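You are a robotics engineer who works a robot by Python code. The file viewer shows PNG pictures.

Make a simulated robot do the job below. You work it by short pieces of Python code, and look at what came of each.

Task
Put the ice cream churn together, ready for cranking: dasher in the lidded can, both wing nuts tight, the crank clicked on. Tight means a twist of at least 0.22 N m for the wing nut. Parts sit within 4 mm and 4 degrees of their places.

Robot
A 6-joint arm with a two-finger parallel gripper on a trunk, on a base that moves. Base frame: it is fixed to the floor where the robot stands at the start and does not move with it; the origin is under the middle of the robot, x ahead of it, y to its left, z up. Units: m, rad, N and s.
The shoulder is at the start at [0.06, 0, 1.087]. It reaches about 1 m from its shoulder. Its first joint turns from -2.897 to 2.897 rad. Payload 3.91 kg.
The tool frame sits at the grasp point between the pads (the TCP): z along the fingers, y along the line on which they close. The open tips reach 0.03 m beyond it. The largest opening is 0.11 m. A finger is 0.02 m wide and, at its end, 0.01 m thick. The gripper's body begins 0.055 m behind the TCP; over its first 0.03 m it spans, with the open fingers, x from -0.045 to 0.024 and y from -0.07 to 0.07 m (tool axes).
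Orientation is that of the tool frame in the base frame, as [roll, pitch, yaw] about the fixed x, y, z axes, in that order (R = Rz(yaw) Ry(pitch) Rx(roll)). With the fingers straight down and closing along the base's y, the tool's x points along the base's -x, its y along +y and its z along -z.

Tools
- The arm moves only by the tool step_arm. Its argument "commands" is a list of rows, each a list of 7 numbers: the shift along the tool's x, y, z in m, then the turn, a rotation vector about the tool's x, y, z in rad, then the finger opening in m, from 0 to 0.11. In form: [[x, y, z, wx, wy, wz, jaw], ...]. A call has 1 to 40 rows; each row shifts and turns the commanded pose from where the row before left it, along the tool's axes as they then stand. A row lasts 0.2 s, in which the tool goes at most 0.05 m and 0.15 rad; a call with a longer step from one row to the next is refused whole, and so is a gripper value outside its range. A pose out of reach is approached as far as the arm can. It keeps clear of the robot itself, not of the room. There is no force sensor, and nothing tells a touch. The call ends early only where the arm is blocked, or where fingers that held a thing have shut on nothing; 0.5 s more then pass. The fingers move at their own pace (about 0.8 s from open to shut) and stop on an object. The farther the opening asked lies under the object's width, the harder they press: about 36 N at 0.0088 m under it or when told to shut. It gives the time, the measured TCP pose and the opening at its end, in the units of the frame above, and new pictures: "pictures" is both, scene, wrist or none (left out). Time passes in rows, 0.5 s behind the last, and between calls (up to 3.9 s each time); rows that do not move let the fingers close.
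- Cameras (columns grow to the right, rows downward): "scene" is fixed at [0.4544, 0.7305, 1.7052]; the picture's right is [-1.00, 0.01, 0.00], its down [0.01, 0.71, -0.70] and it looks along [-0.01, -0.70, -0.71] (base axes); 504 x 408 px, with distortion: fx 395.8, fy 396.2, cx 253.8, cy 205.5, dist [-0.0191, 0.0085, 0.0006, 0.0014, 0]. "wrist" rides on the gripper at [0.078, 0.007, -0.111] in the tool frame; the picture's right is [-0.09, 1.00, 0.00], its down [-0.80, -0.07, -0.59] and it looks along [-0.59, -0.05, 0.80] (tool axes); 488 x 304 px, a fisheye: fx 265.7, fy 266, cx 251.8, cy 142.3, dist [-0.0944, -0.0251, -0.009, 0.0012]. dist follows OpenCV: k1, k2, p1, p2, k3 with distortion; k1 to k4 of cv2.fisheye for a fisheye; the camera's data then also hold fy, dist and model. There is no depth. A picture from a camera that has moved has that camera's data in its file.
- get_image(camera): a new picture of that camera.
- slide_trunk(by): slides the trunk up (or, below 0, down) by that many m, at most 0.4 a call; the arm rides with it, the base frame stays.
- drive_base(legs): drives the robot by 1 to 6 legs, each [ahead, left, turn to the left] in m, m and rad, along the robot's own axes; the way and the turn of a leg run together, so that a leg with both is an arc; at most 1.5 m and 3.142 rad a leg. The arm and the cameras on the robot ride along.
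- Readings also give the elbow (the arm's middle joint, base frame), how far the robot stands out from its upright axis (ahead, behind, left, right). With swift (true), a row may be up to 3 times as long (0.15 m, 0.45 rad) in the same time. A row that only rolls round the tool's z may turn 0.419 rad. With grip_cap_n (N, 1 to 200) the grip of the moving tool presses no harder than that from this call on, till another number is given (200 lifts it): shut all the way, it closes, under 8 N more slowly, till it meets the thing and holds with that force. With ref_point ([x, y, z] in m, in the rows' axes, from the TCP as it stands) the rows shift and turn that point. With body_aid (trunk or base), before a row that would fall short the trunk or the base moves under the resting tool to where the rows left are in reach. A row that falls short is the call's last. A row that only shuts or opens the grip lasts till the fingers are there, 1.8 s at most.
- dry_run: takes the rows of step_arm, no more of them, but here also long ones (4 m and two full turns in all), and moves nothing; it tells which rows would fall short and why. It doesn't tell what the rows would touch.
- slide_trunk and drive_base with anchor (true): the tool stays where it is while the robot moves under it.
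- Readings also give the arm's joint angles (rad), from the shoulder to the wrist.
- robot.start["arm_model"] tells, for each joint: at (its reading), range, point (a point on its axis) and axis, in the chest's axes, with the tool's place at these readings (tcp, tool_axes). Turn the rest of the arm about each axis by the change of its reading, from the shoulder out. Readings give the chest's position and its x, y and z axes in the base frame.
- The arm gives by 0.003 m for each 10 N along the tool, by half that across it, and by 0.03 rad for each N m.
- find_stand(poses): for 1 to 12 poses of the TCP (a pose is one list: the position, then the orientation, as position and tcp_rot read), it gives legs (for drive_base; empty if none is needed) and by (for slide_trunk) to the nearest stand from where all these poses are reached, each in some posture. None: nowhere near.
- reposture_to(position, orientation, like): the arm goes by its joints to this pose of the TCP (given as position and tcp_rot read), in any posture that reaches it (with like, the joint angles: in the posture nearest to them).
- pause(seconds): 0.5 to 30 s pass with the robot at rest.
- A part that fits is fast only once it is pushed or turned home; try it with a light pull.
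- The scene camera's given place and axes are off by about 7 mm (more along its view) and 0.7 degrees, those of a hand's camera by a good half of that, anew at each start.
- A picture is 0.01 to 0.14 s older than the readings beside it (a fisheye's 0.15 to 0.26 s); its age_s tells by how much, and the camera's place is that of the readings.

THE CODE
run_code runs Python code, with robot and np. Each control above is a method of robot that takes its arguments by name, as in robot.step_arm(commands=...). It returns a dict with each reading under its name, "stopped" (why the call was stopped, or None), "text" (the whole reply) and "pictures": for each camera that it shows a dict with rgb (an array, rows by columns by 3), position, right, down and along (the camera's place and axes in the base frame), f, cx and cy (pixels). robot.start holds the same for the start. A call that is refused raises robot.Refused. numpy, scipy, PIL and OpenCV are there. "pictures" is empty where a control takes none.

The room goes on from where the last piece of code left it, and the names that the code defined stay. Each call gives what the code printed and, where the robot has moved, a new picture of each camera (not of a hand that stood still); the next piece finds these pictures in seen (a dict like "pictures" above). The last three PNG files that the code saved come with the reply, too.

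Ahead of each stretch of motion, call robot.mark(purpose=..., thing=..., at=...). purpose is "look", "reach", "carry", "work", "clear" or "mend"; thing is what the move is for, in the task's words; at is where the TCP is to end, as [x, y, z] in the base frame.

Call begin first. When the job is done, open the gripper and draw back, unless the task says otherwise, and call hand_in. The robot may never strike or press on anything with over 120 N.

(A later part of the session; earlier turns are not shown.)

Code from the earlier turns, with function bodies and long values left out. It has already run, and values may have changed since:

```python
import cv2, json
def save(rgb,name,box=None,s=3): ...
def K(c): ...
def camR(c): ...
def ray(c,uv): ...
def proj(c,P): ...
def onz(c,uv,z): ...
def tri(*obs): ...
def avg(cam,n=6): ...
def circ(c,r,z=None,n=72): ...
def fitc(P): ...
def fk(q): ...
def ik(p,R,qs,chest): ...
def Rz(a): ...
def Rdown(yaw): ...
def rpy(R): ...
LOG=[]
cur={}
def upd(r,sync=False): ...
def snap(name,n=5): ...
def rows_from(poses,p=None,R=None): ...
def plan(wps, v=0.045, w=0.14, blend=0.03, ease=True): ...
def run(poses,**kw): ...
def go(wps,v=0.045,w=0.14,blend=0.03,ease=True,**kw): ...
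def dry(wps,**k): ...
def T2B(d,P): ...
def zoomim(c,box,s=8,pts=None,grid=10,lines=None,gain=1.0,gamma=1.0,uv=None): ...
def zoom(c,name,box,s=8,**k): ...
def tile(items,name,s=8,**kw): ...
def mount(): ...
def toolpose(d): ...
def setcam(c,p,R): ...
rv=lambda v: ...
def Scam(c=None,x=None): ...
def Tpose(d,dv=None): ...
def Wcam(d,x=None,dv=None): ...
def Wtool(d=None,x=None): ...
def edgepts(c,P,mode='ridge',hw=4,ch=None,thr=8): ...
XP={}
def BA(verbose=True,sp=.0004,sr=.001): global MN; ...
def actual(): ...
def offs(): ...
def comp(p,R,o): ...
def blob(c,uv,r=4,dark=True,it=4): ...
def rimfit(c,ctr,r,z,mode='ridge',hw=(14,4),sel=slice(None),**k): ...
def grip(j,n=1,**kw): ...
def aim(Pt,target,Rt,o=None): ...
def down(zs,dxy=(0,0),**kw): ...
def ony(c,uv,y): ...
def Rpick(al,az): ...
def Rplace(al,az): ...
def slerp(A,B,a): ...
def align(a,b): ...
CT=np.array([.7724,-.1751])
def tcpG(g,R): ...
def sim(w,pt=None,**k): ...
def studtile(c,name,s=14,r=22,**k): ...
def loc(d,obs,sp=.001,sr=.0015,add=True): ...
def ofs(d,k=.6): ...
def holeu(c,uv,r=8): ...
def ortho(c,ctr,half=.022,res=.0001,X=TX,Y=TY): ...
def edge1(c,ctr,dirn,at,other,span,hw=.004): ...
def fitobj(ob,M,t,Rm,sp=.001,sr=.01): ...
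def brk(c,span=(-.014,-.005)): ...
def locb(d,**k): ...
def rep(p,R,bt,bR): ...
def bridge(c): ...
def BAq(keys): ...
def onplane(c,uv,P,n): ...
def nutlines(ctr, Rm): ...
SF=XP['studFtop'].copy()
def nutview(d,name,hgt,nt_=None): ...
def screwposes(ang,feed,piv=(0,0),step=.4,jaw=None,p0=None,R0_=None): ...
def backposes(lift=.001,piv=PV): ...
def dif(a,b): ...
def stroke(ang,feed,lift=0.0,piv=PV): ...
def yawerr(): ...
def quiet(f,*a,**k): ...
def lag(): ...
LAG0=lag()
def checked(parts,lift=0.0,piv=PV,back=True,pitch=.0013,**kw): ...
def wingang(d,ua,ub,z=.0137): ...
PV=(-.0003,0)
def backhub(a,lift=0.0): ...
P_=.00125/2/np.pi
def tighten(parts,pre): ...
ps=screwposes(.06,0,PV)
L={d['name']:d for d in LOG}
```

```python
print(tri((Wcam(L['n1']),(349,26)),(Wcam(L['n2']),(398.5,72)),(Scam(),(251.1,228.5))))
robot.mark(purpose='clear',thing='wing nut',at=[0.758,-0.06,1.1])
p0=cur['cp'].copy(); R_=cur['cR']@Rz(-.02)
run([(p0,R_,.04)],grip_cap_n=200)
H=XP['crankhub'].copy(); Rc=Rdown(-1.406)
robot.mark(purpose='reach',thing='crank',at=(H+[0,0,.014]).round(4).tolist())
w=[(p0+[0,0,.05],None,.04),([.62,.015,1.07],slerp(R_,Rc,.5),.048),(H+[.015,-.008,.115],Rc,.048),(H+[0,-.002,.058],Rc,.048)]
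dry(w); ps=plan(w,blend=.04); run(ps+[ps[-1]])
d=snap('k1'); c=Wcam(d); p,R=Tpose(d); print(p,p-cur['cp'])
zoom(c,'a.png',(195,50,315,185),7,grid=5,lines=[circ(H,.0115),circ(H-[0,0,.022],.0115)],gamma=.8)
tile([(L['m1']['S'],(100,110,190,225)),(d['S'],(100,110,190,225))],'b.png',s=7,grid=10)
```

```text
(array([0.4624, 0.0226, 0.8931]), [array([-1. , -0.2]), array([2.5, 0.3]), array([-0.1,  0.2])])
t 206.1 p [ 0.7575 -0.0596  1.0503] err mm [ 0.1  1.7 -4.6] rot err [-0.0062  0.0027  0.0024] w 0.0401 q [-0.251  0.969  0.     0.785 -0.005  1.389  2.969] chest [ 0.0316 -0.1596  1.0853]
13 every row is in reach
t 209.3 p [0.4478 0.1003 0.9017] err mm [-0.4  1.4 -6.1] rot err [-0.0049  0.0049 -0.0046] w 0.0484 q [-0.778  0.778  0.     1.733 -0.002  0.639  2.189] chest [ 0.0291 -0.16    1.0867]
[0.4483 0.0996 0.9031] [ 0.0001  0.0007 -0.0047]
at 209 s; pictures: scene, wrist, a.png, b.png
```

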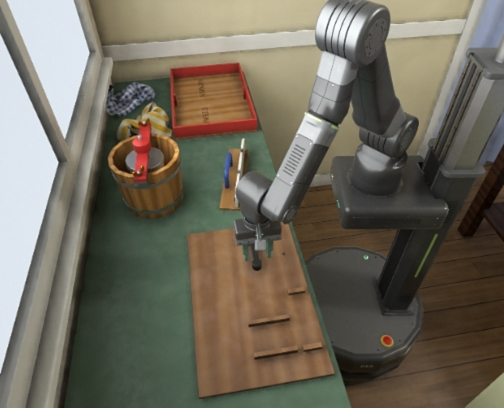

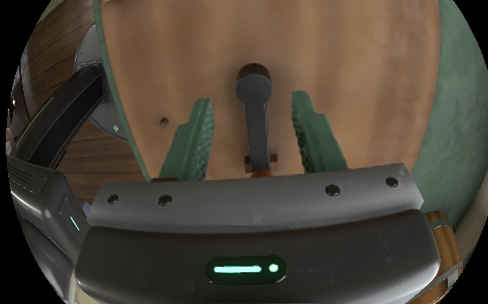

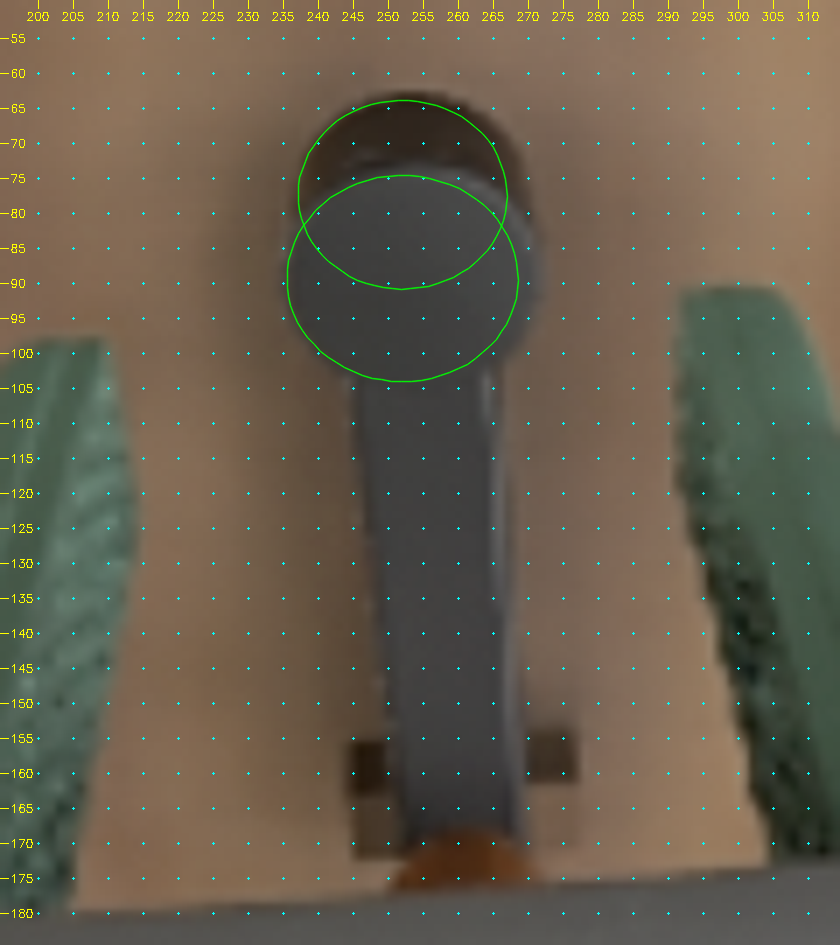

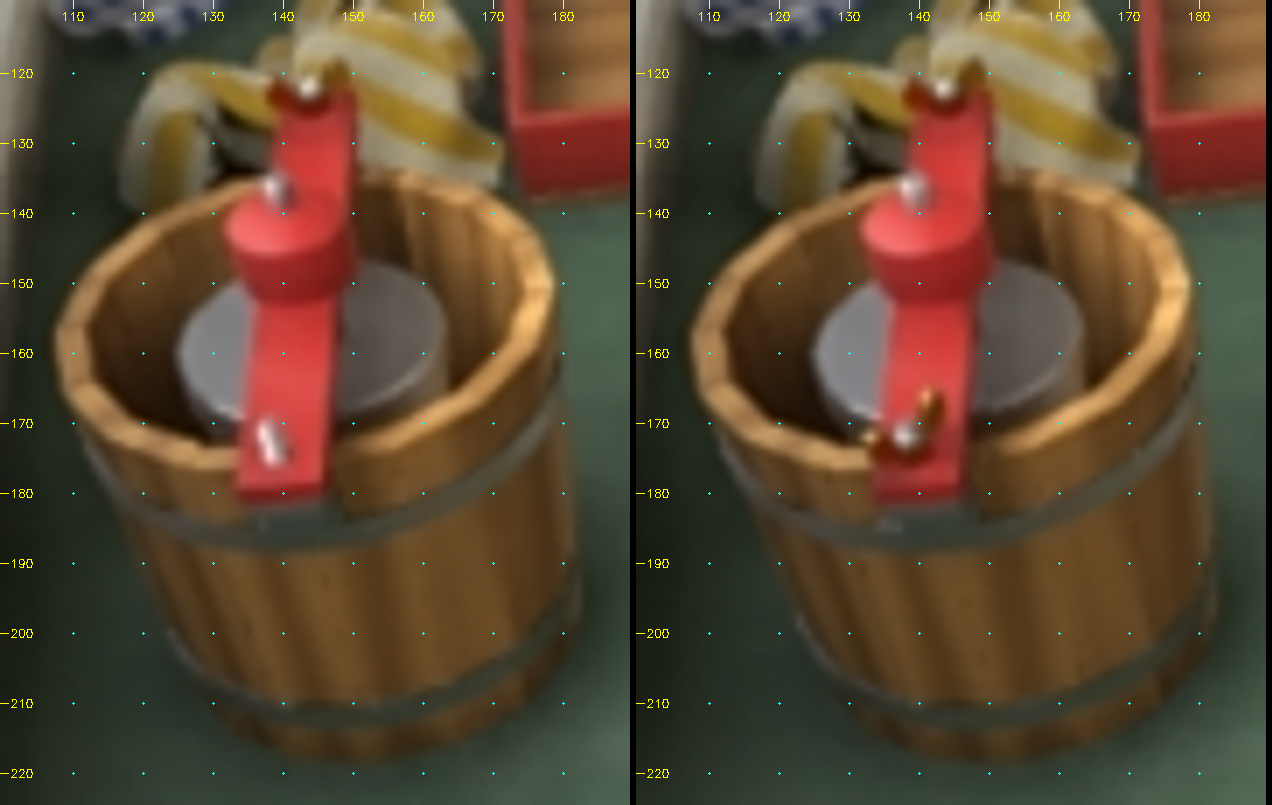

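```python
Wt=Wtool(d); h_t=onz(Wt,(253.6,89.3),.0526); e=R@h_t; print(h_t,e)
p1=cur['cp']+[e[0],e[1],-(.0526-.0155)]; R1=rv(np.array([.003,-.003,0]))@cur['cR']
ps=plan([(p1+[0,0,.018],R1,.046),(p1,R1,.046)],v=.016,blend=.01); run(ps+[ps[-1]])
d=snap('k2'); p,R=Tpose(d); Wt=Wtool(d); zz=(p[2]+cur['p'][2])/2-H[2]; print(zz,p-cur['cp'],R[:,2])
def hublines(t): return [circ(t,.0128),circ(np.array(t)+[0,0,.022],.0125)]
zoom(Wt,'a.png',(195,70,315,185),8,grid=5,lines=hublines([0,0,zz]),gamma=.7)
```

```text
[0.0021 0.0016 0.0526] [ 0.0009  0.0019 -0.0526]
t 210.7 p [0.4496 0.1022 0.8655] err mm [ 0.4  1.4 -5.2] rot err [-0.0036  0.0003 -0.0046] w 0.0454 q [-0.78   0.86   0.     1.731 -0.003  0.545  2.19 ] chest [ 0.0292 -0.1598  1.0867]
0.015823099424036147 [-0.0015  0.0013 -0.005 ] [ 0.0033 -0.0002 -1.    ]
at 211 s; pictures: scene, wrist, a.png
```

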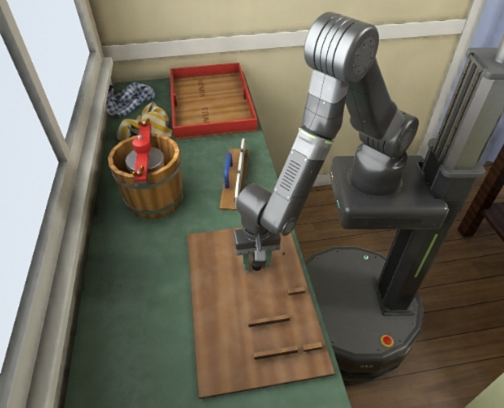

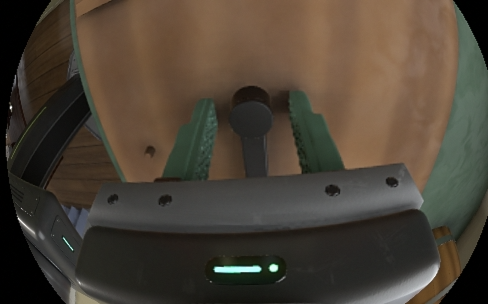

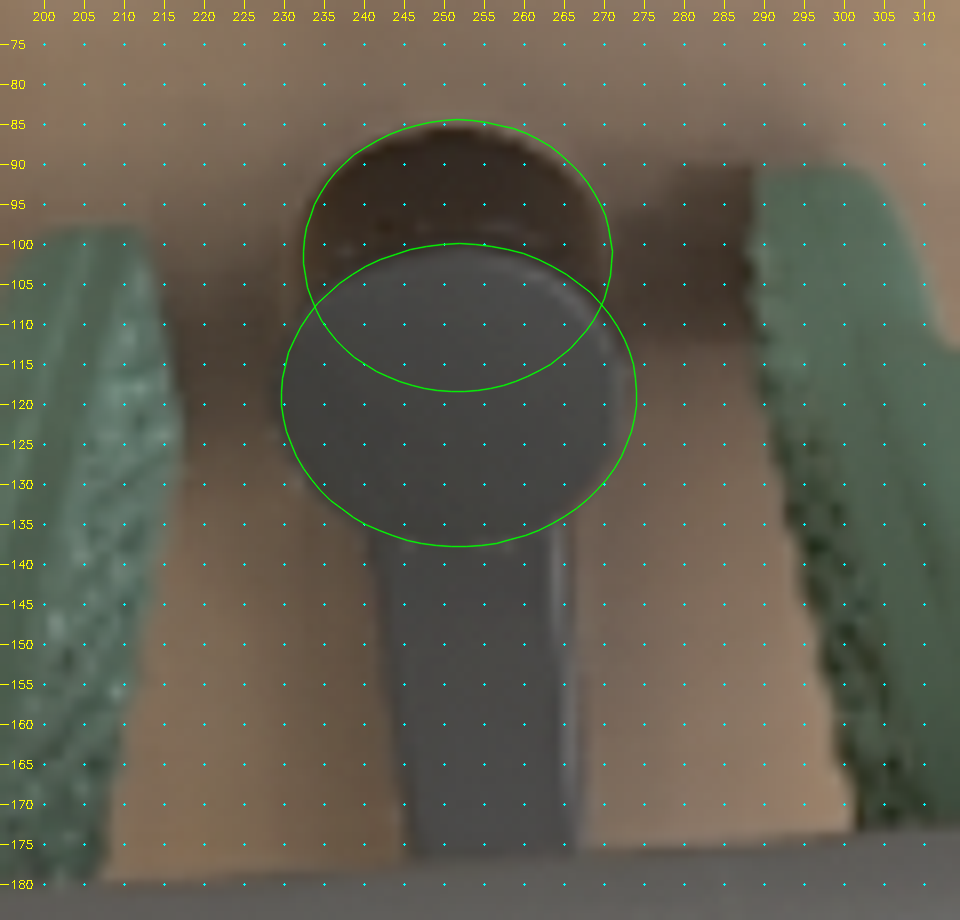

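```python
grip(0.012)
robot.mark(purpose='carry',thing='crank',at=[0.7715,-0.175,1.087])
ST=np.array([.7715,-.175,1.0647]); Rt=cur['cR'].copy()
p1=ST+[0,-.0012,.072+.0045]
w=[(cur['cp']+[0,0,.09],None,None),([.66,-.08,1.15],Rt,None),(p1+[0,0,.02],Rt,None),(p1,Rt,None)]
dry(w); ps=plan(w,v=.04,blend=.04); run(ps+[ps[-1]])
d=snap('k3'); c=Wcam(d); p,R=Tpose(d); print(p,p-cur['cp'],R[:,2]); Wt=Wtool(d); zs=(p[2]+cur['p'][2])/2-ST[2]; print(zs)
zoom(Wt,'a.png',(195,40,315,185),7,grid=5,lines=hublines([0,0,.0158])+[circ([0,0,zs],.005)],gamma=.8)
zoom(d['S'],'b.png',(95,85,190,195),9)
```

```text
t 211.4 p [0.4492 0.1021 0.8657] err mm [ 0.   1.3 -5. ] rot err [-0.0047  0.0011 -0.0046] w 0.0255 q [-0.78   0.86   0.     1.733 -0.003  0.546  2.192] chest [ 0.0292 -0.1598  1.0867]
15 every row is in reach
t 215.0 p [ 0.7704 -0.1753  1.137 ] err mm [-1.1  0.9 -4.2] rot err [-0.0017  0.0016 -0.0046] w 0.0255 q [-0.075  0.927  0.     0.621  0.002  1.59   1.484] chest [ 0.0312 -0.1614  1.0864]
[ 0.7704 -0.1756  1.1367] [-0.0011  0.0006 -0.0045] [ 0.0005  0.0024 -1.    ]
0.07213877649410994
at 215 s; pictures: scene, wrist, a.png, b.png
```

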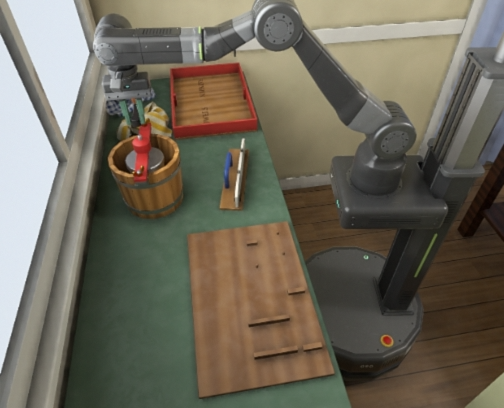

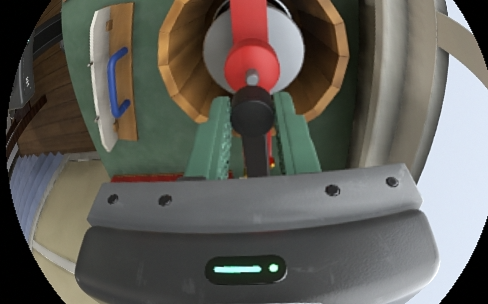

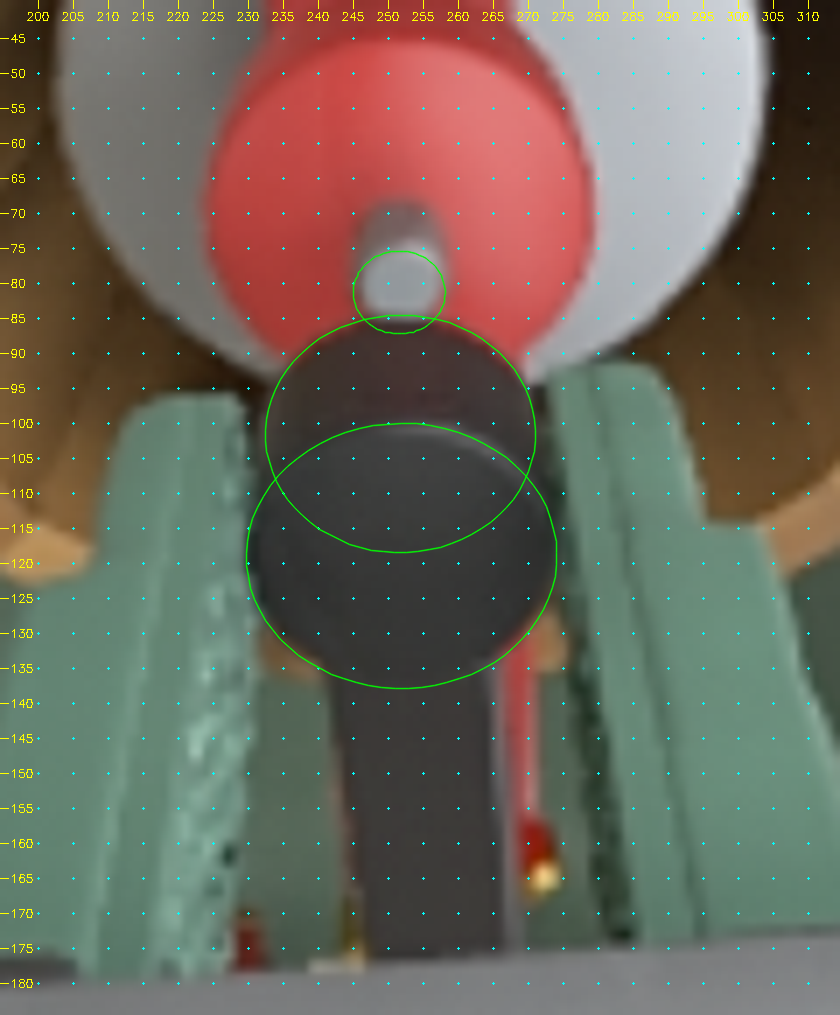

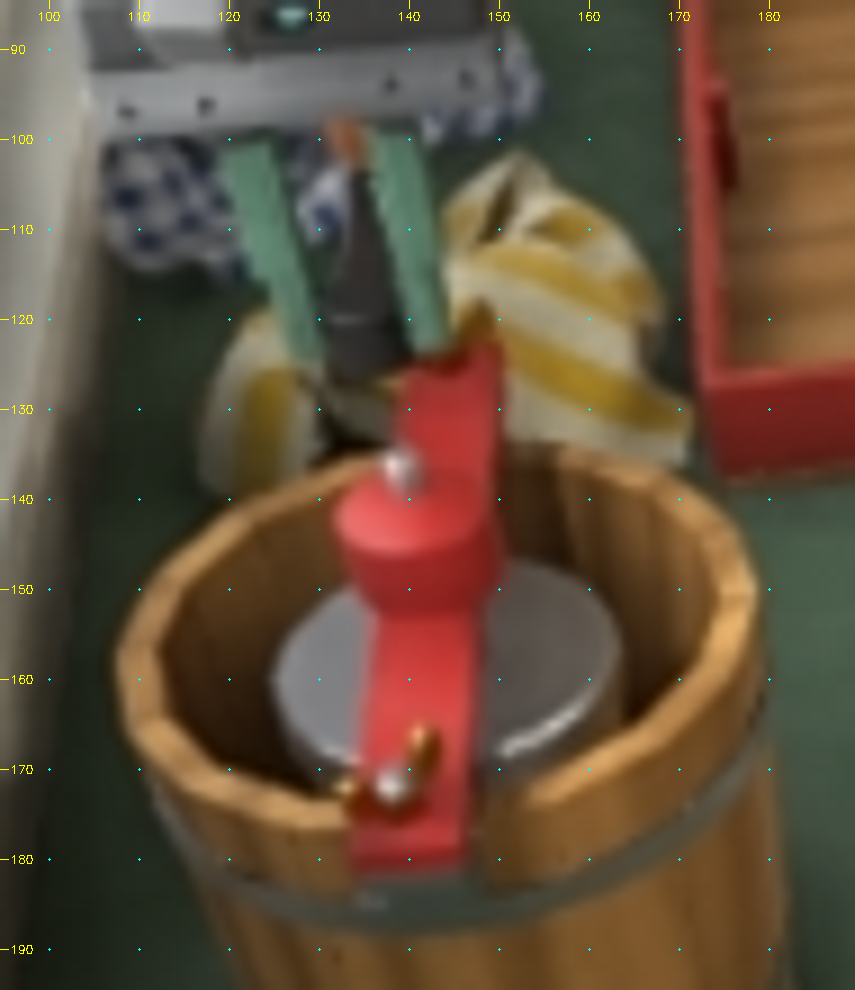

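```python
ht=np.array([-.0003,0,.0158]); s_t=onz(Wt,(251.7,80.0),zs); e=R@(s_t-ht); print(e)
ps=plan([(cur['cp']+[e[0],e[1],-.031],None,None)],v=.012); run(ps+[ps[-1]])
d=snap('k4'); p,R=Tpose(d); Wt=Wtool(d); zs=(p[2]+cur['p'][2])/2-ST[2]; print(zs,p-cur['cp'])
L={d['name']:d for d in LOG}
def kl(z,off=(0,0)): return hublines(ht)+[circ([ht[0]+off[0],off[1],z+.0462],.024),circ([ht[0]+off[0],off[1],z+.021],.024)]
tile([(Wtool(L['k3']),(205,25,300,145),dict(lines=kl(.0721,(s_t-ht)[:2]))),(Wt,(205,25,300,145),dict(lines=kl(zs)))],'a.png',s=7,grid=5,gamma=.8)
```

```text
[ 0.      0.0016 -0.0563]
t 216.2 p [ 0.7709 -0.1737  1.1056] err mm [-0.6  0.9 -4.6] rot err [-0.0017  0.0016 -0.0046] w 0.0255 q [-0.079  0.942  0.     0.675  0.002  1.52   1.487] chest [ 0.0313 -0.1615  1.0864]
0.04084530528376629 [-0.0001  0.0024 -0.0047]
at 216 s; pictures: scene, wrist, a.png
```

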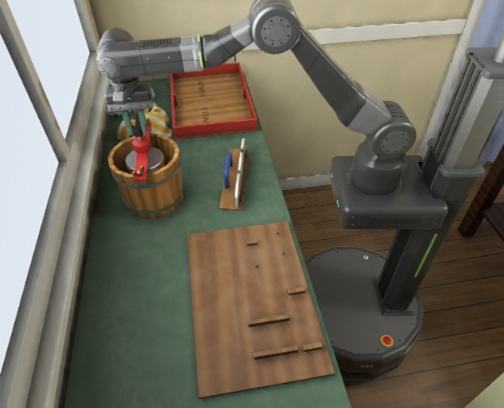

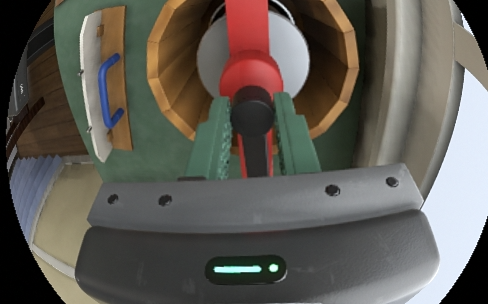

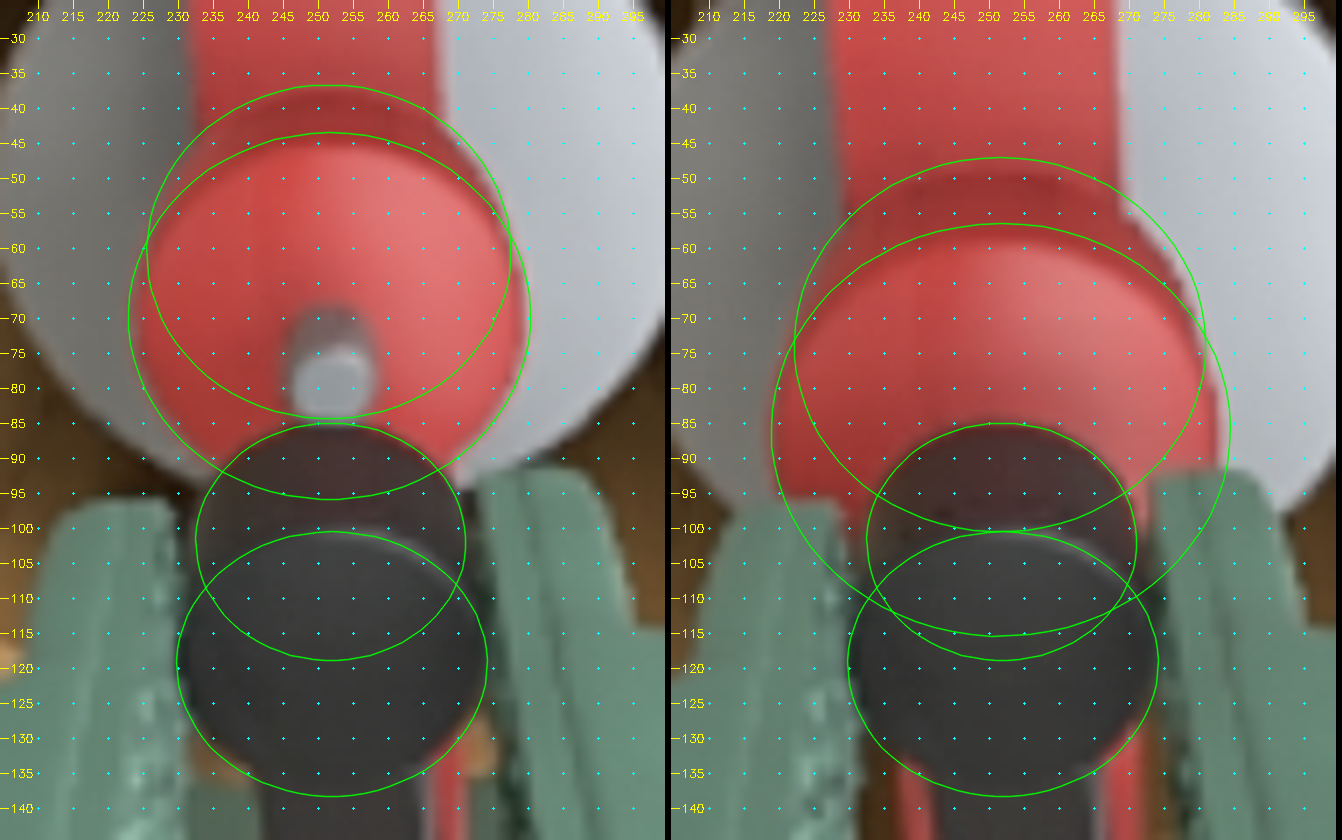

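```python
robot.mark(purpose='work',thing='crank',at=[0.7715,-0.175,1.087])
e=R@np.array([-.0005,-.0004,0])
def kstate(name):
    global d,L,p,R
    d=snap(name); p,R=Tpose(d); z=(p[2]+cur['p'][2])/2; print('tcp z',round(z,4),'give mm',round(1000*(z-cur['cp'][2]+.0046),1),'on the stub mm',round(1000*(ST[2]-(z-.0378)),1))
    L={d['name']:d for d in LOG}
    tile([(Wtool(d),(205,35,300,155),dict(lines=kl(z-ST[2]),s=7)),(d['S'],(118,105,168,165),dict(s=14))],'a.png',grid=5,gamma=.8)
down([.004,.009,.014,.018,.018],e[:2]); kstate('k5')
```

```text
t 217.5 p [ 0.77   -0.1748  1.0895] err mm [-1.2  0.4 -2.7] rot err [-0.0037  0.0013 -0.0046] w 0.0255 q [-0.077  0.951  0.     0.707  0.     1.48   1.485] chest [ 0.031  -0.1615  1.0864]
tcp z 1.0898 give mm 2.2 on the stub mm 12.7
at 217 s; pictures: scene, wrist, a.png
```

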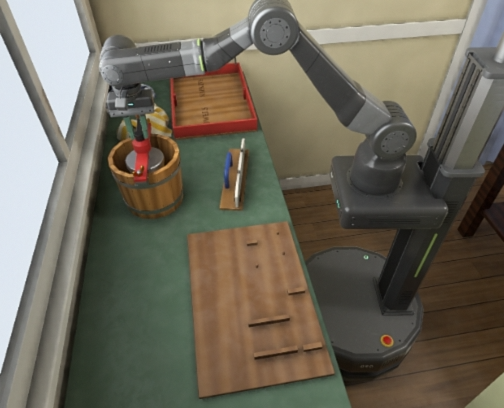

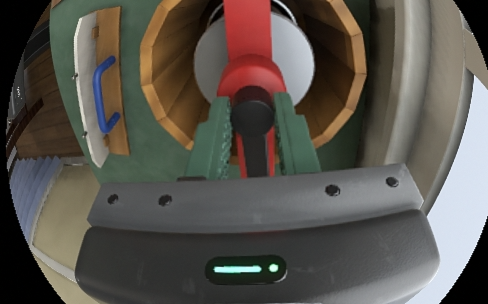

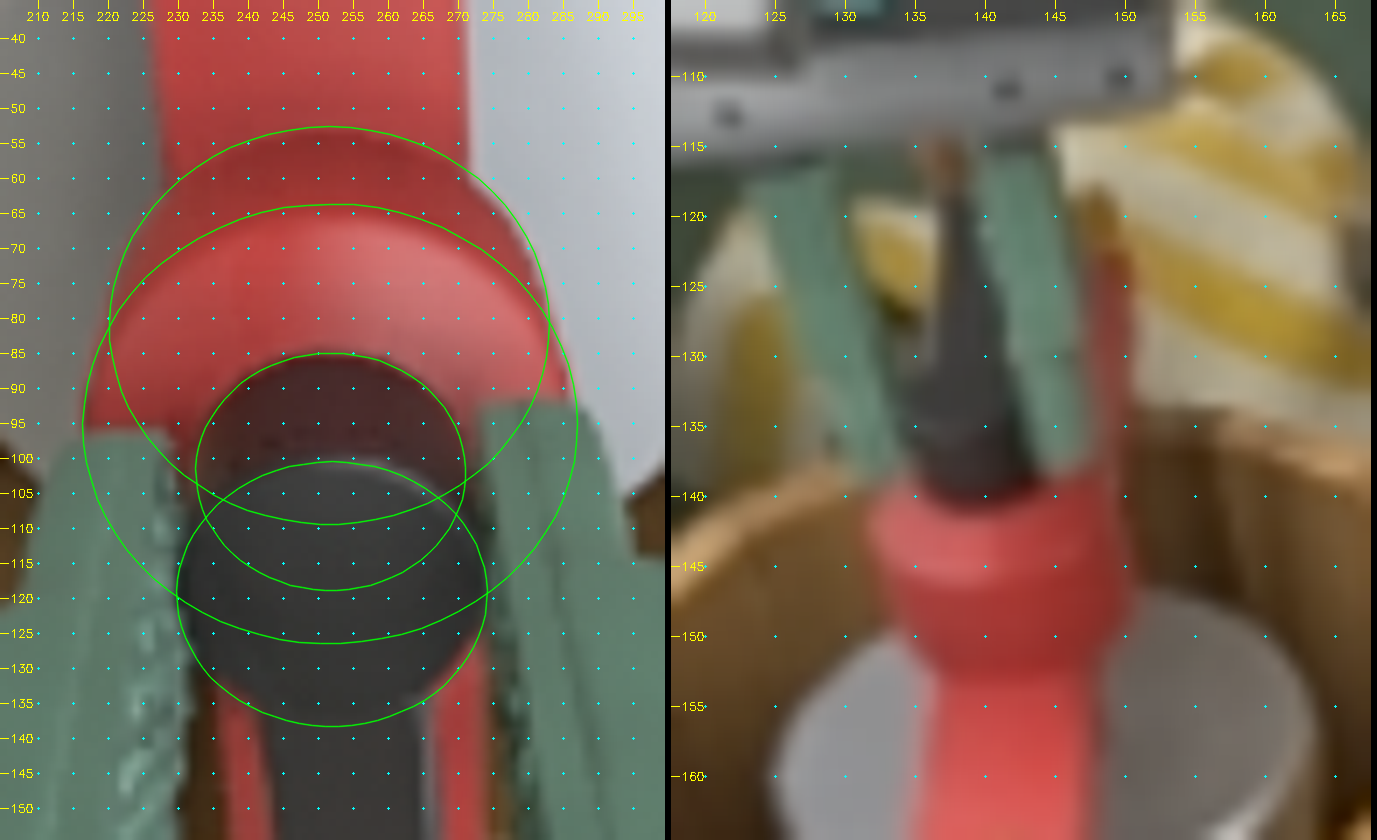

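```python
down([.003,.006,.009,.009]); kstate('k6')
```

```text
t 218.3 p [ 0.7698 -0.1755  1.088 ] err mm [-1.4 -0.3  4.8] rot err [-0.0045  0.0001 -0.0046] w 0.0255 q [-0.077  0.956  0.     0.703  0.     1.477  1.485] chest [ 0.0294 -0.1606  1.0866]
tcp z 1.0877 give mm 9.1 on the stub mm 14.8
at 218 s; pictures: scene, wrist, a.png
```

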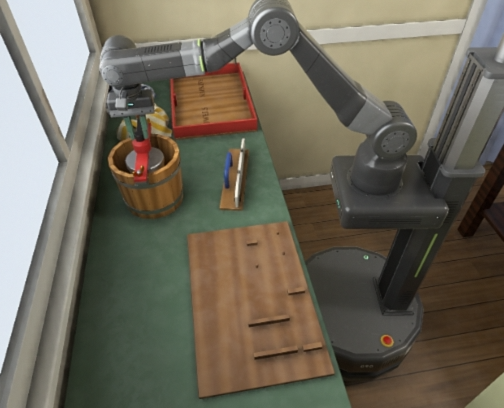

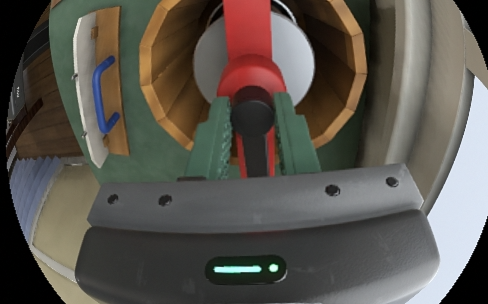

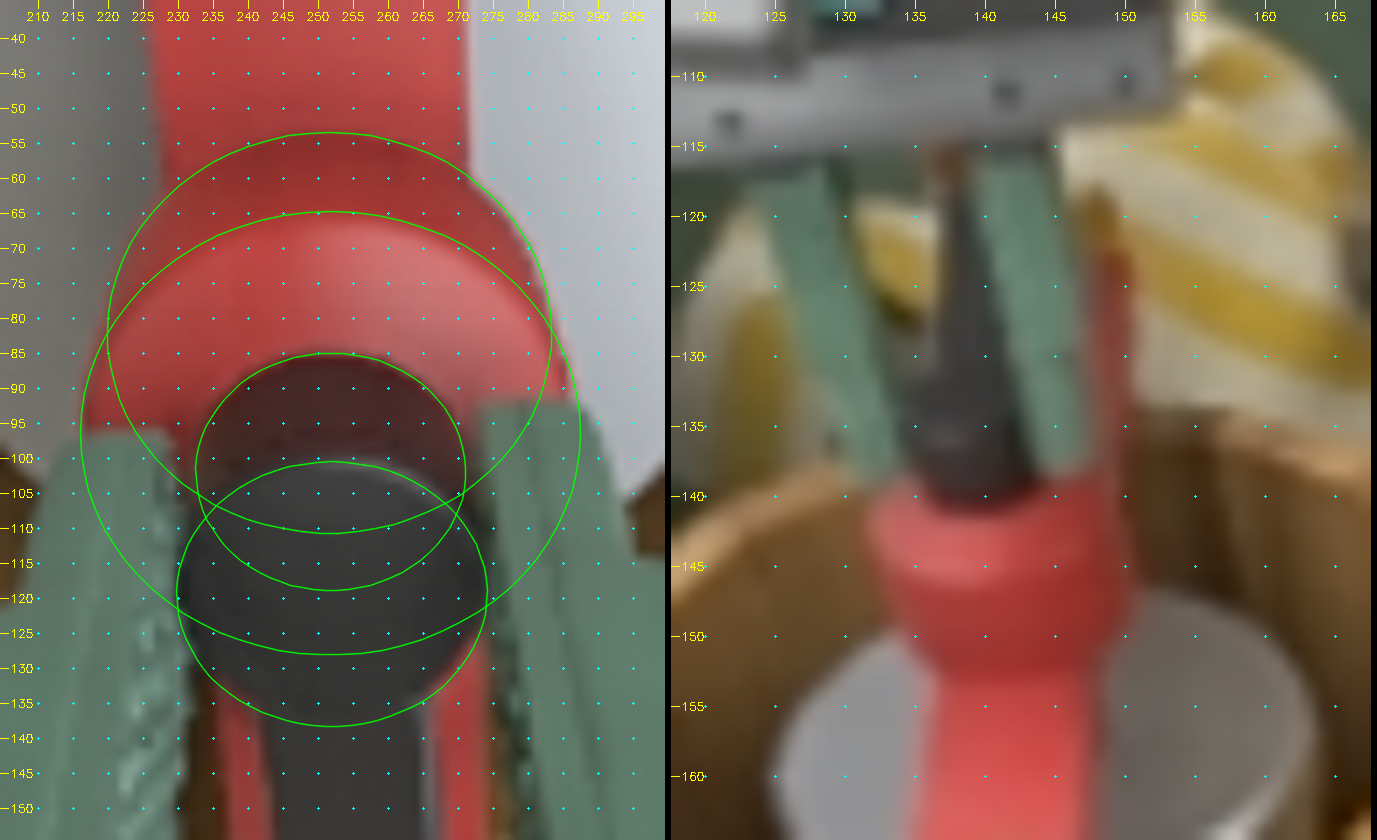

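```python
down([-.005,-.010,-.013,-.015,-.015]); kstate('k7')
def shift(a,b,box):
    x0,y0,x1,y1=box; A=a['rgb'][y0:y1,x0:x1].mean(2).astype(np.float32); B=b['rgb'][y0:y1,x0:x1].mean(2).astype(np.float32)
    return cv2.findTransformECC(A,B,np.eye(2,3,dtype=np.float32),cv2.MOTION_TRANSLATION,(3,100,1e-6),None,1)[1][:,2]
def cmpk(a,b):
    print(a,b,'housing',shift(L[a]['W'],L[b]['W'],(215,48,290,80)),'hub',shift(L[a]['W'],L[b]['W'],(236,81,268,106)),'rimL',shift(L[a]['W'],L[b]['W'],(135,20,180,110)),'rimR',shift(L[a]['W'],L[b]['W'],(330,20,375,110)),'scene hand',shift(L[a]['S'],L[b]['S'],(118,100,150,113)))
cmpk('k5','k6'); cmpk('k6','k7')
```

```text
t 219.6 p [ 0.7716 -0.1755  1.0942] err mm [ 0.4 -0.3 -4. ] rot err [-0.0017  0.0016 -0.0046] w 0.0255 q [-0.077  0.949  0.     0.696  0.002  1.492  1.484] chest [ 0.0312 -0.1616  1.0859]
tcp z 1.0943 give mm 0.7 on the stub mm 8.2
k5 k6 housing [0.0627 0.1221] hub [0.0497 0.0399] rimL [-0.6281  0.1065] rimR [ 0.4749 -0.1092] scene hand [0.2937 0.1479]
k6 k7 housing [-1.0245 -2.6728] hub [-0.0781 -0.0467] rimL [ 2.742  -2.1809] rimR [-3.2042 -1.6045] scene hand [-0.7894 -2.3598]
at 220 s; pictures: scene, wrist, a.png
```

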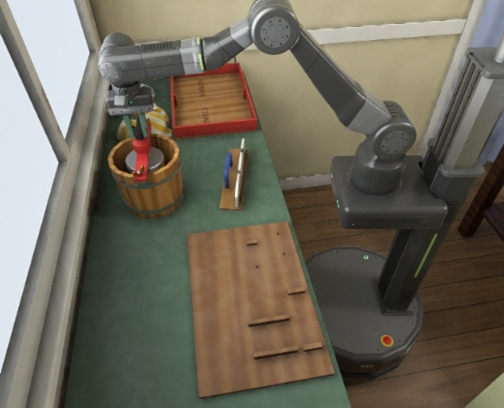

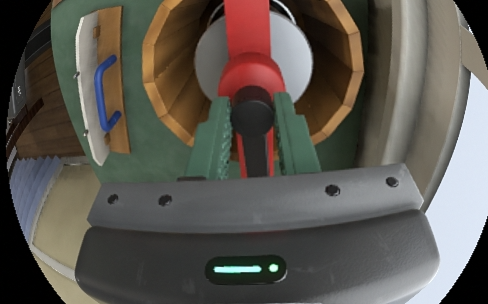

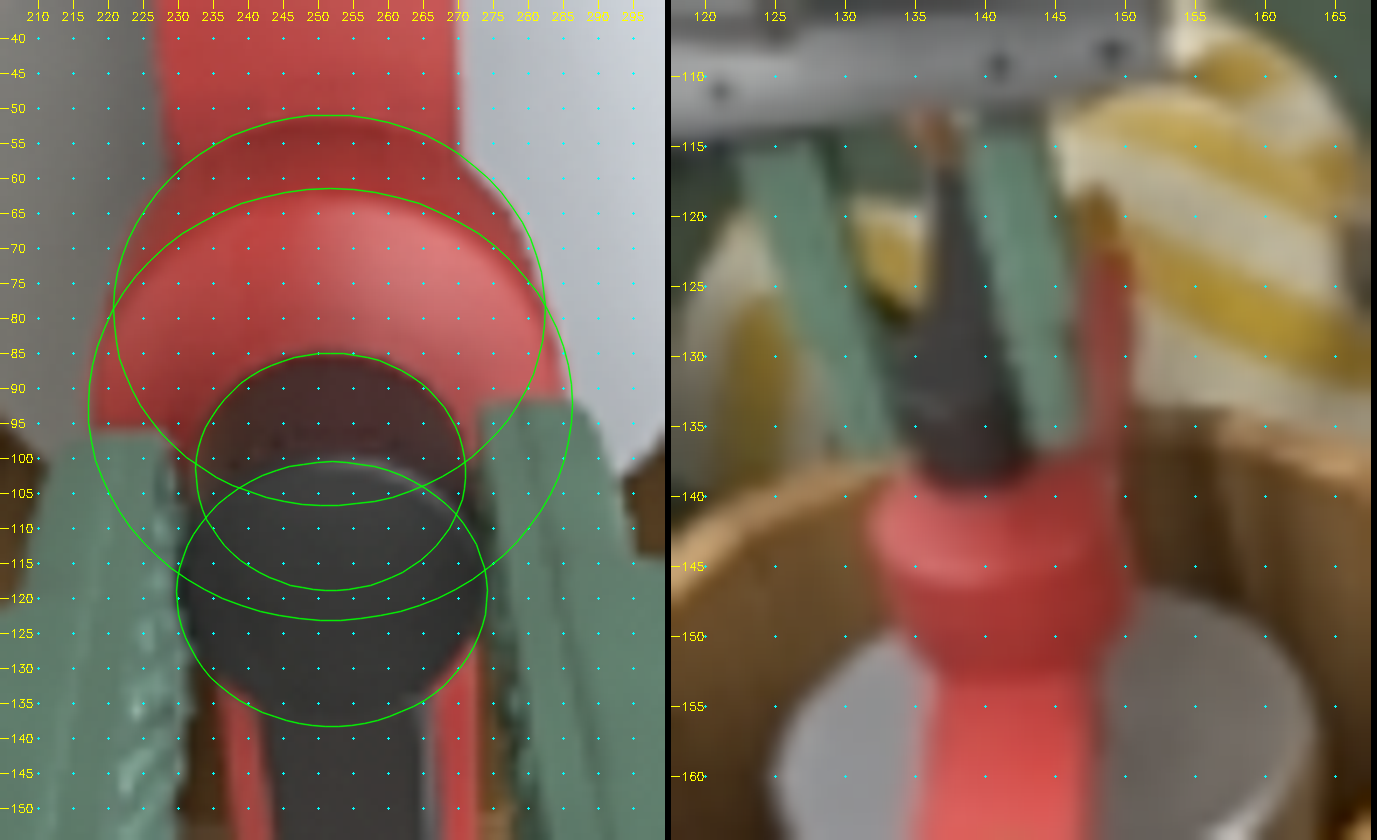

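```python
robot.mark(purpose='mend',thing='crank',at=[0.7715,-0.175,1.108])
down([-.007,-.015,-.015]); kstate('k8'); cmpk('k4','k8')
robot.mark(purpose='work',thing='crank',at=[0.7715,-0.175,1.087])
down([.005,.011,.017,.021,.021]); kstate('k9'); cmpk('k5','k9')
down([.004,.008,.011,.013,.013]); kstate('k10'); cmpk('k6','k10')
```

```text
t 220.4 p [ 0.7699 -0.1752  1.1094] err mm [-1.3 -0.  -3.8] rot err [-0.0017  0.0016 -0.0046] w 0.0255 q [-0.077  0.941  0.     0.67   0.002  1.527  1.485] chest [ 0.031  -0.1616  1.0859]
tcp z 1.1103 give mm 1.7 on the stub mm -7.8
k4 k8 housing [ 0.2439 -1.1729] hub [-0.0323 -0.0055] rimL [-0.3691 -0.5298] rimR [ 0.768  -0.7337] scene hand [-0.1943 -1.4019]
t 221.5 p [ 0.7697 -0.1757  1.0897] err mm [-1.5 -0.5 -2.5] rot err [-0.0031  0.0036 -0.0046] w 0.0255 q [-0.077  0.956  0.     0.696  0.002  1.489  1.485] chest [ 0.0307 -0.1618  1.0859]
tcp z 1.0897 give mm 2.1 on the stub mm 12.8
k5 k9 housing [-0.9048 -1.11  ] hub [-0.0707 -0.0093] rimL [ 0.6991 -0.9017] rimR [-1.3138 -0.6985] scene hand [-1.0326 -0.2084]
t 222.6 p [ 0.7704 -0.1749  1.0883] err mm [-0.8  0.3  9.1] rot err [-0.0029 -0.0037 -0.0056] w 0.0255 q [-0.077  0.958  0.     0.703 -0.002  1.473  1.485] chest [ 0.0295 -0.1621  1.0872]
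tcp z 1.0888 give mm 14.2 on the stub mm 13.7
k6 k10 housing [-0.0843  0.006 ] hub [-0.0822 -0.0076] rimL [-0.2308  0.0462] rimR [-0.2168 -0.0955] scene hand [0.471  0.0074]
at 223 s; pictures: scene, wrist, a.png
```

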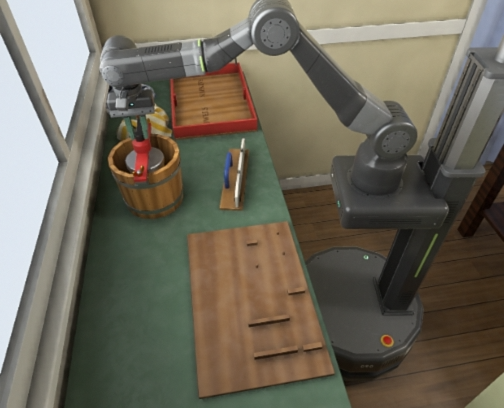

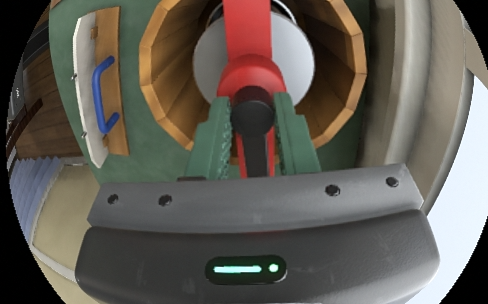

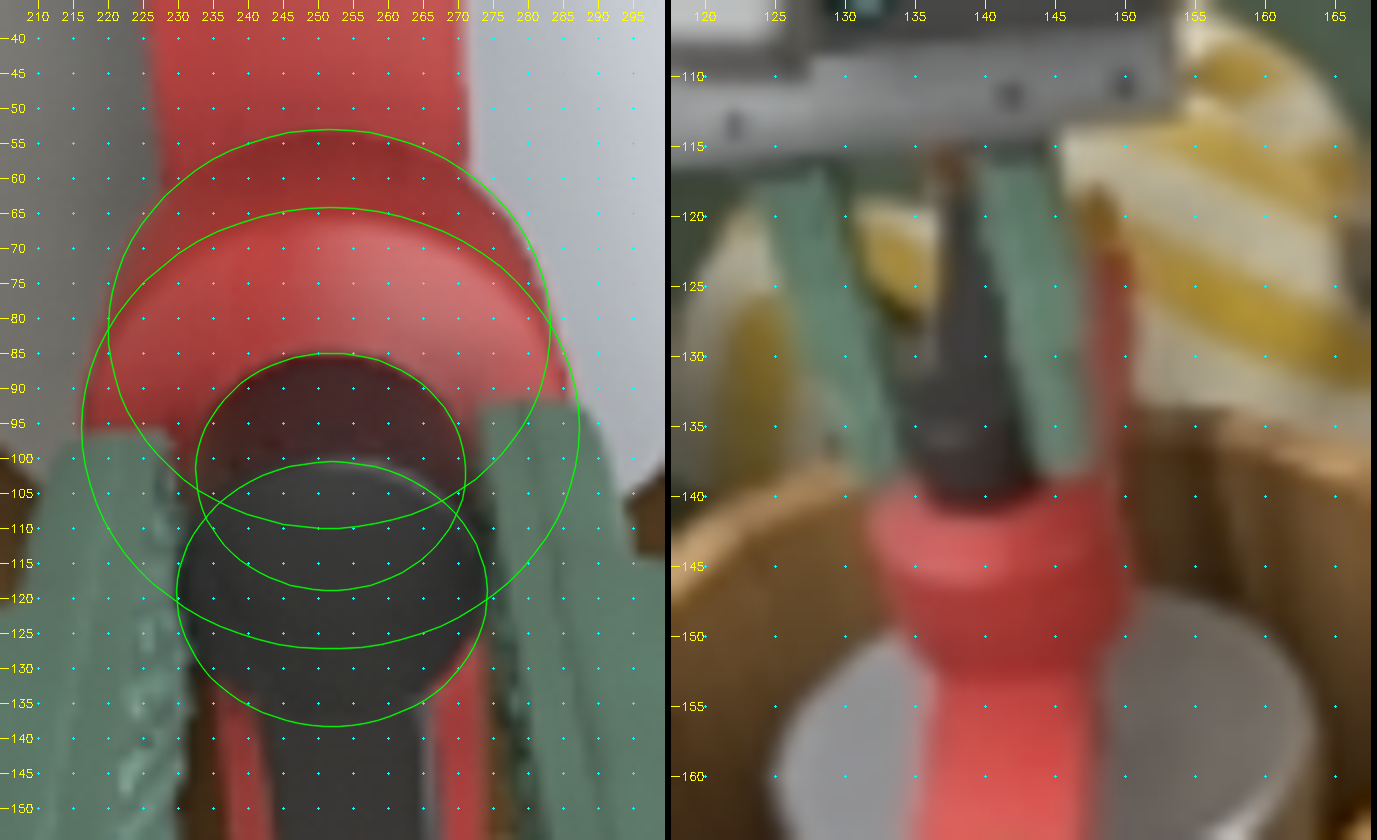

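```python
down([-.006,-.011,-.0128,-.0138,-.0138]); kstate('k11'); cmpk('k10','k11')
```

```text
t 223.7 p [ 0.7704 -0.1749  1.0883] err mm [-0.8  0.3 -4.7] rot err [-0.0054 -0.001  -0.0046] w 0.0253 q [-0.079  0.951  0.     0.712 -0.002  1.473  1.487] chest [ 0.0312 -0.1618  1.087 ]
tcp z 1.0886 give mm 0.2 on the stub mm 13.9
k10 k11 housing [0.0482 0.0928] hub [-0.0486  0.2168] rimL [-0.0472  0.0816] rimR [0.2204 0.0346] scene hand [-0.0619  0.0158]
at 224 s; pictures: scene, wrist, a.png
```

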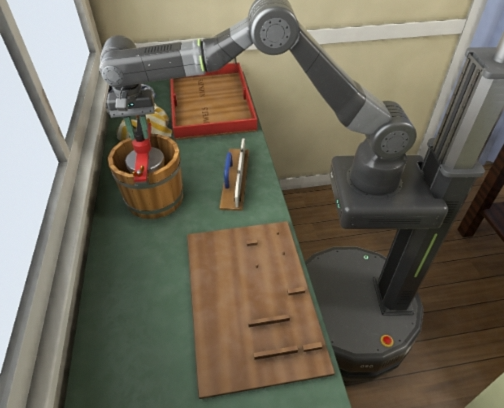

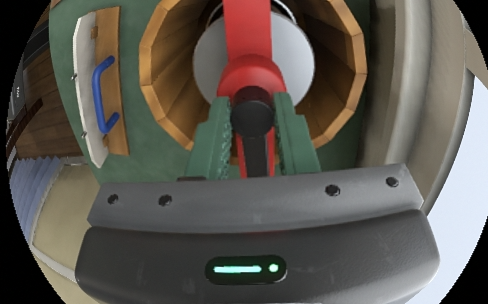

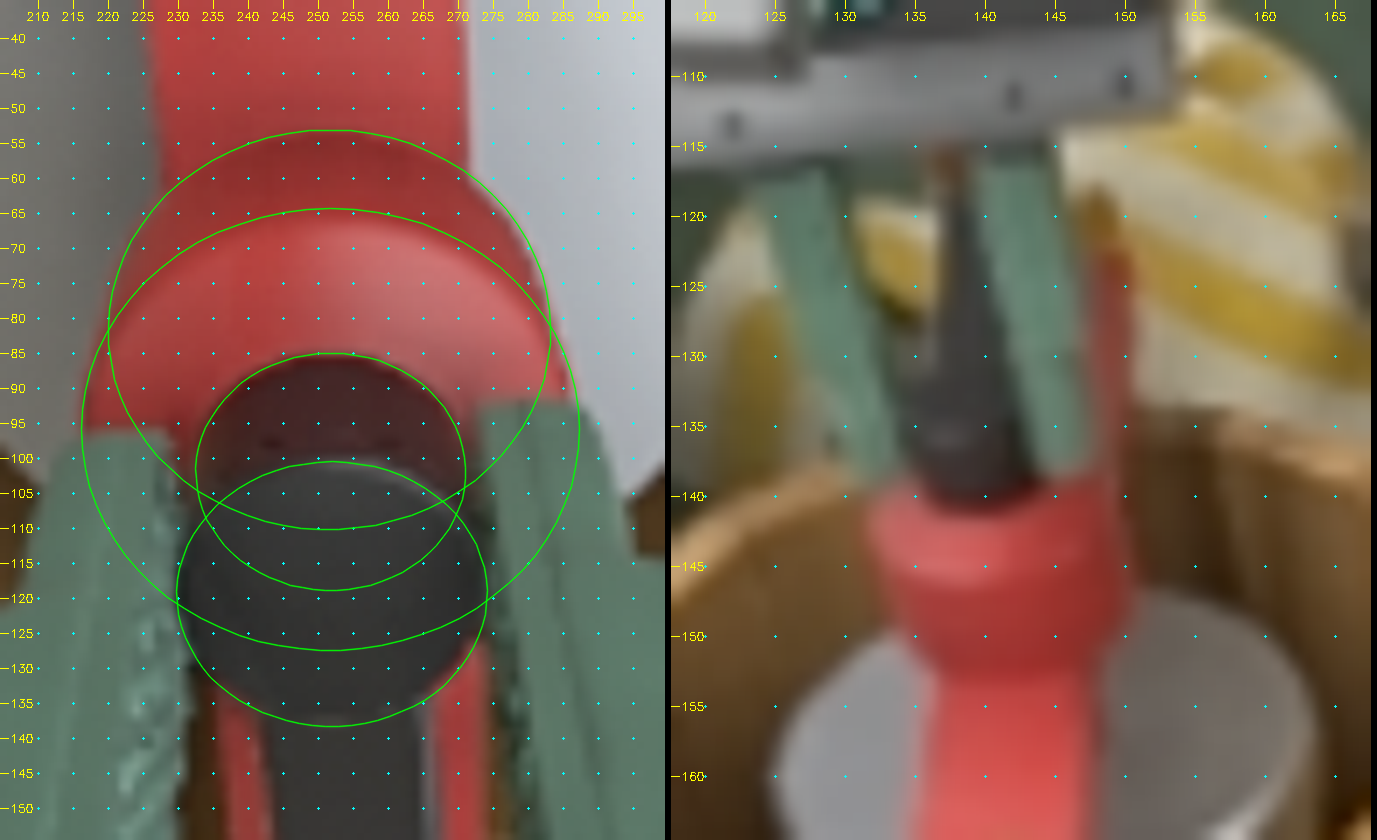

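```python
down([-.001,-.0017,-.0017]); kstate('k12'); cmpk('k10','k12')
```

```text
t 224.4 p [ 0.7705 -0.1749  1.0883] err mm [-0.7  0.3 -6.4] rot err [-0.0055 -0.     -0.0046] w 0.0253 q [-0.079  0.949  0.     0.714 -0.002  1.473  1.487] chest [ 0.0317 -0.1618  1.087 ]
tcp z 1.0886 give mm -1.5 on the stub mm 13.9
k10 k12 housing [0.0564 0.0804] hub [-0.028   0.2332] rimL [ 0.0261 -0.0074] rimR [0.3013 0.0629] scene hand [-0.108  -0.0259]
at 224 s; pictures: scene, wrist, a.png
```

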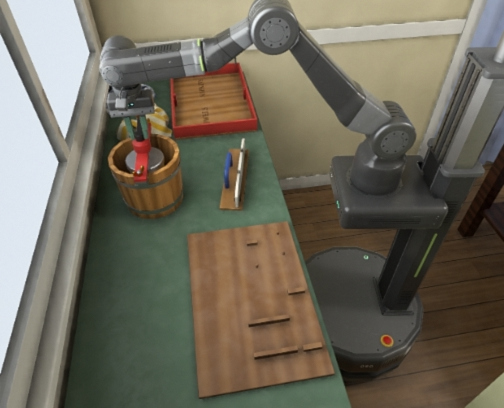

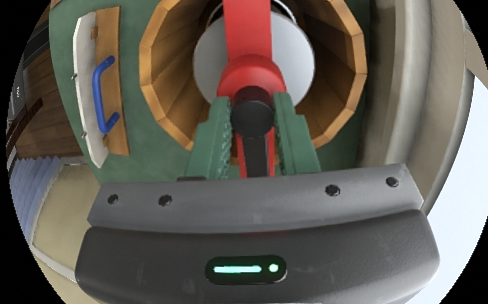

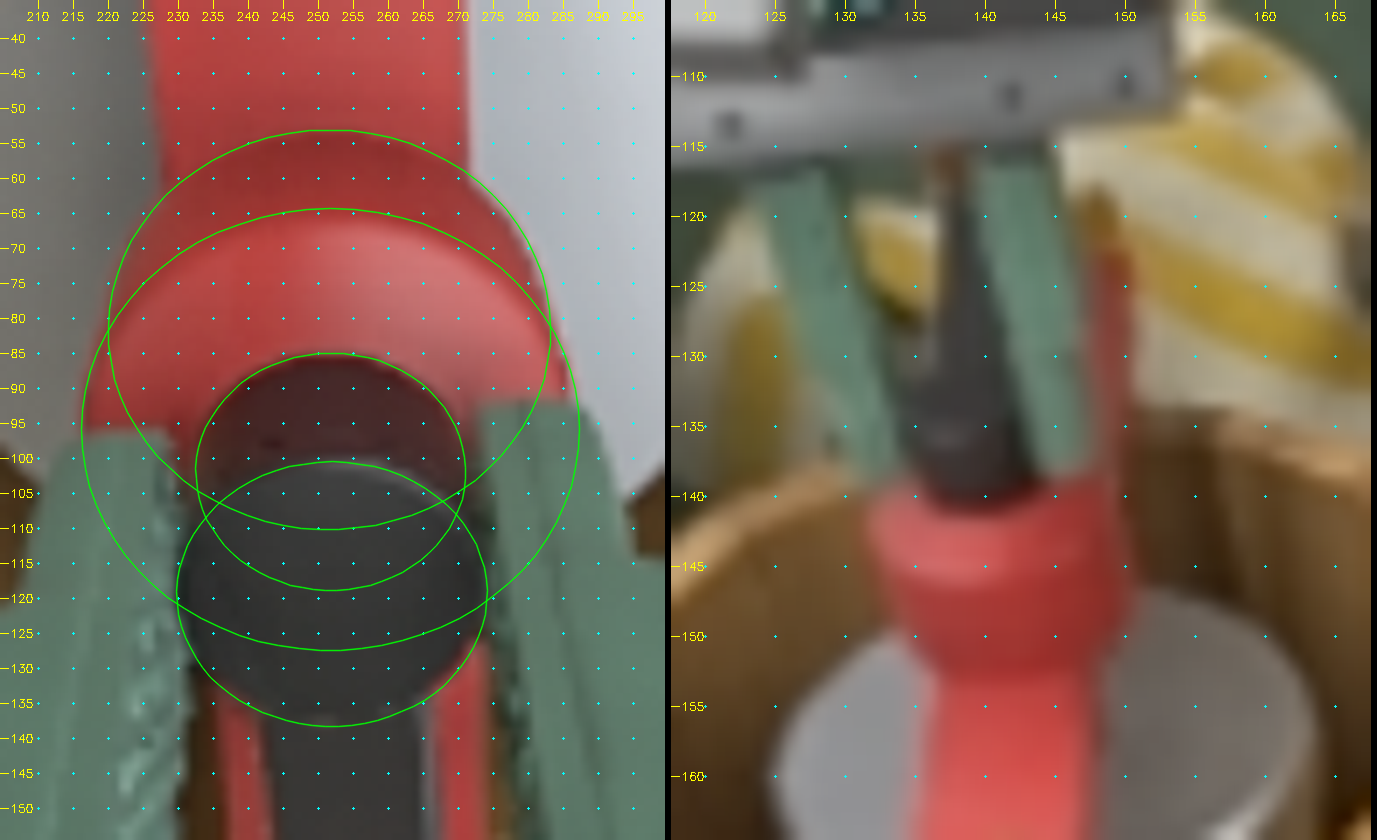

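```python
robot.mark(purpose='clear',thing='crank',at=[0.6,-0.175,1.22])
p0=cur['cp']+[0,0,-.003]; R_=cur['cR']
run([(p0,R_,cur['jaw']),(p0,R_,.06)]+[(p0+[0,0,z],R_,.11) for z in(.015,.045,.075,.09)])
d=snap('f1'); c=Wcam(d)
zoom(c,'a.png',(130,0,380,185),5,grid=0,lines=[circ([*CT,.985],.053)],pts=[SF,[.7715,-.175,1.072]])
tile([(L['m1']['S'],(100,105,190,225)),(d['S'],(100,105,190,225))],'b.png',s=7,grid=10)
```

```text
t 226.6 p [ 0.7702 -0.1749  1.1792] err mm [-1.   0.3 -2.5] rot err [-0.0045  0.0001 -0.0036] w 0.1101 q [-0.077  0.92   0.     0.518 -0.002  1.7    1.485] chest [ 0.0313 -0.1615  1.0871]
at 227 s; pictures: scene, wrist, a.png, b.png
```

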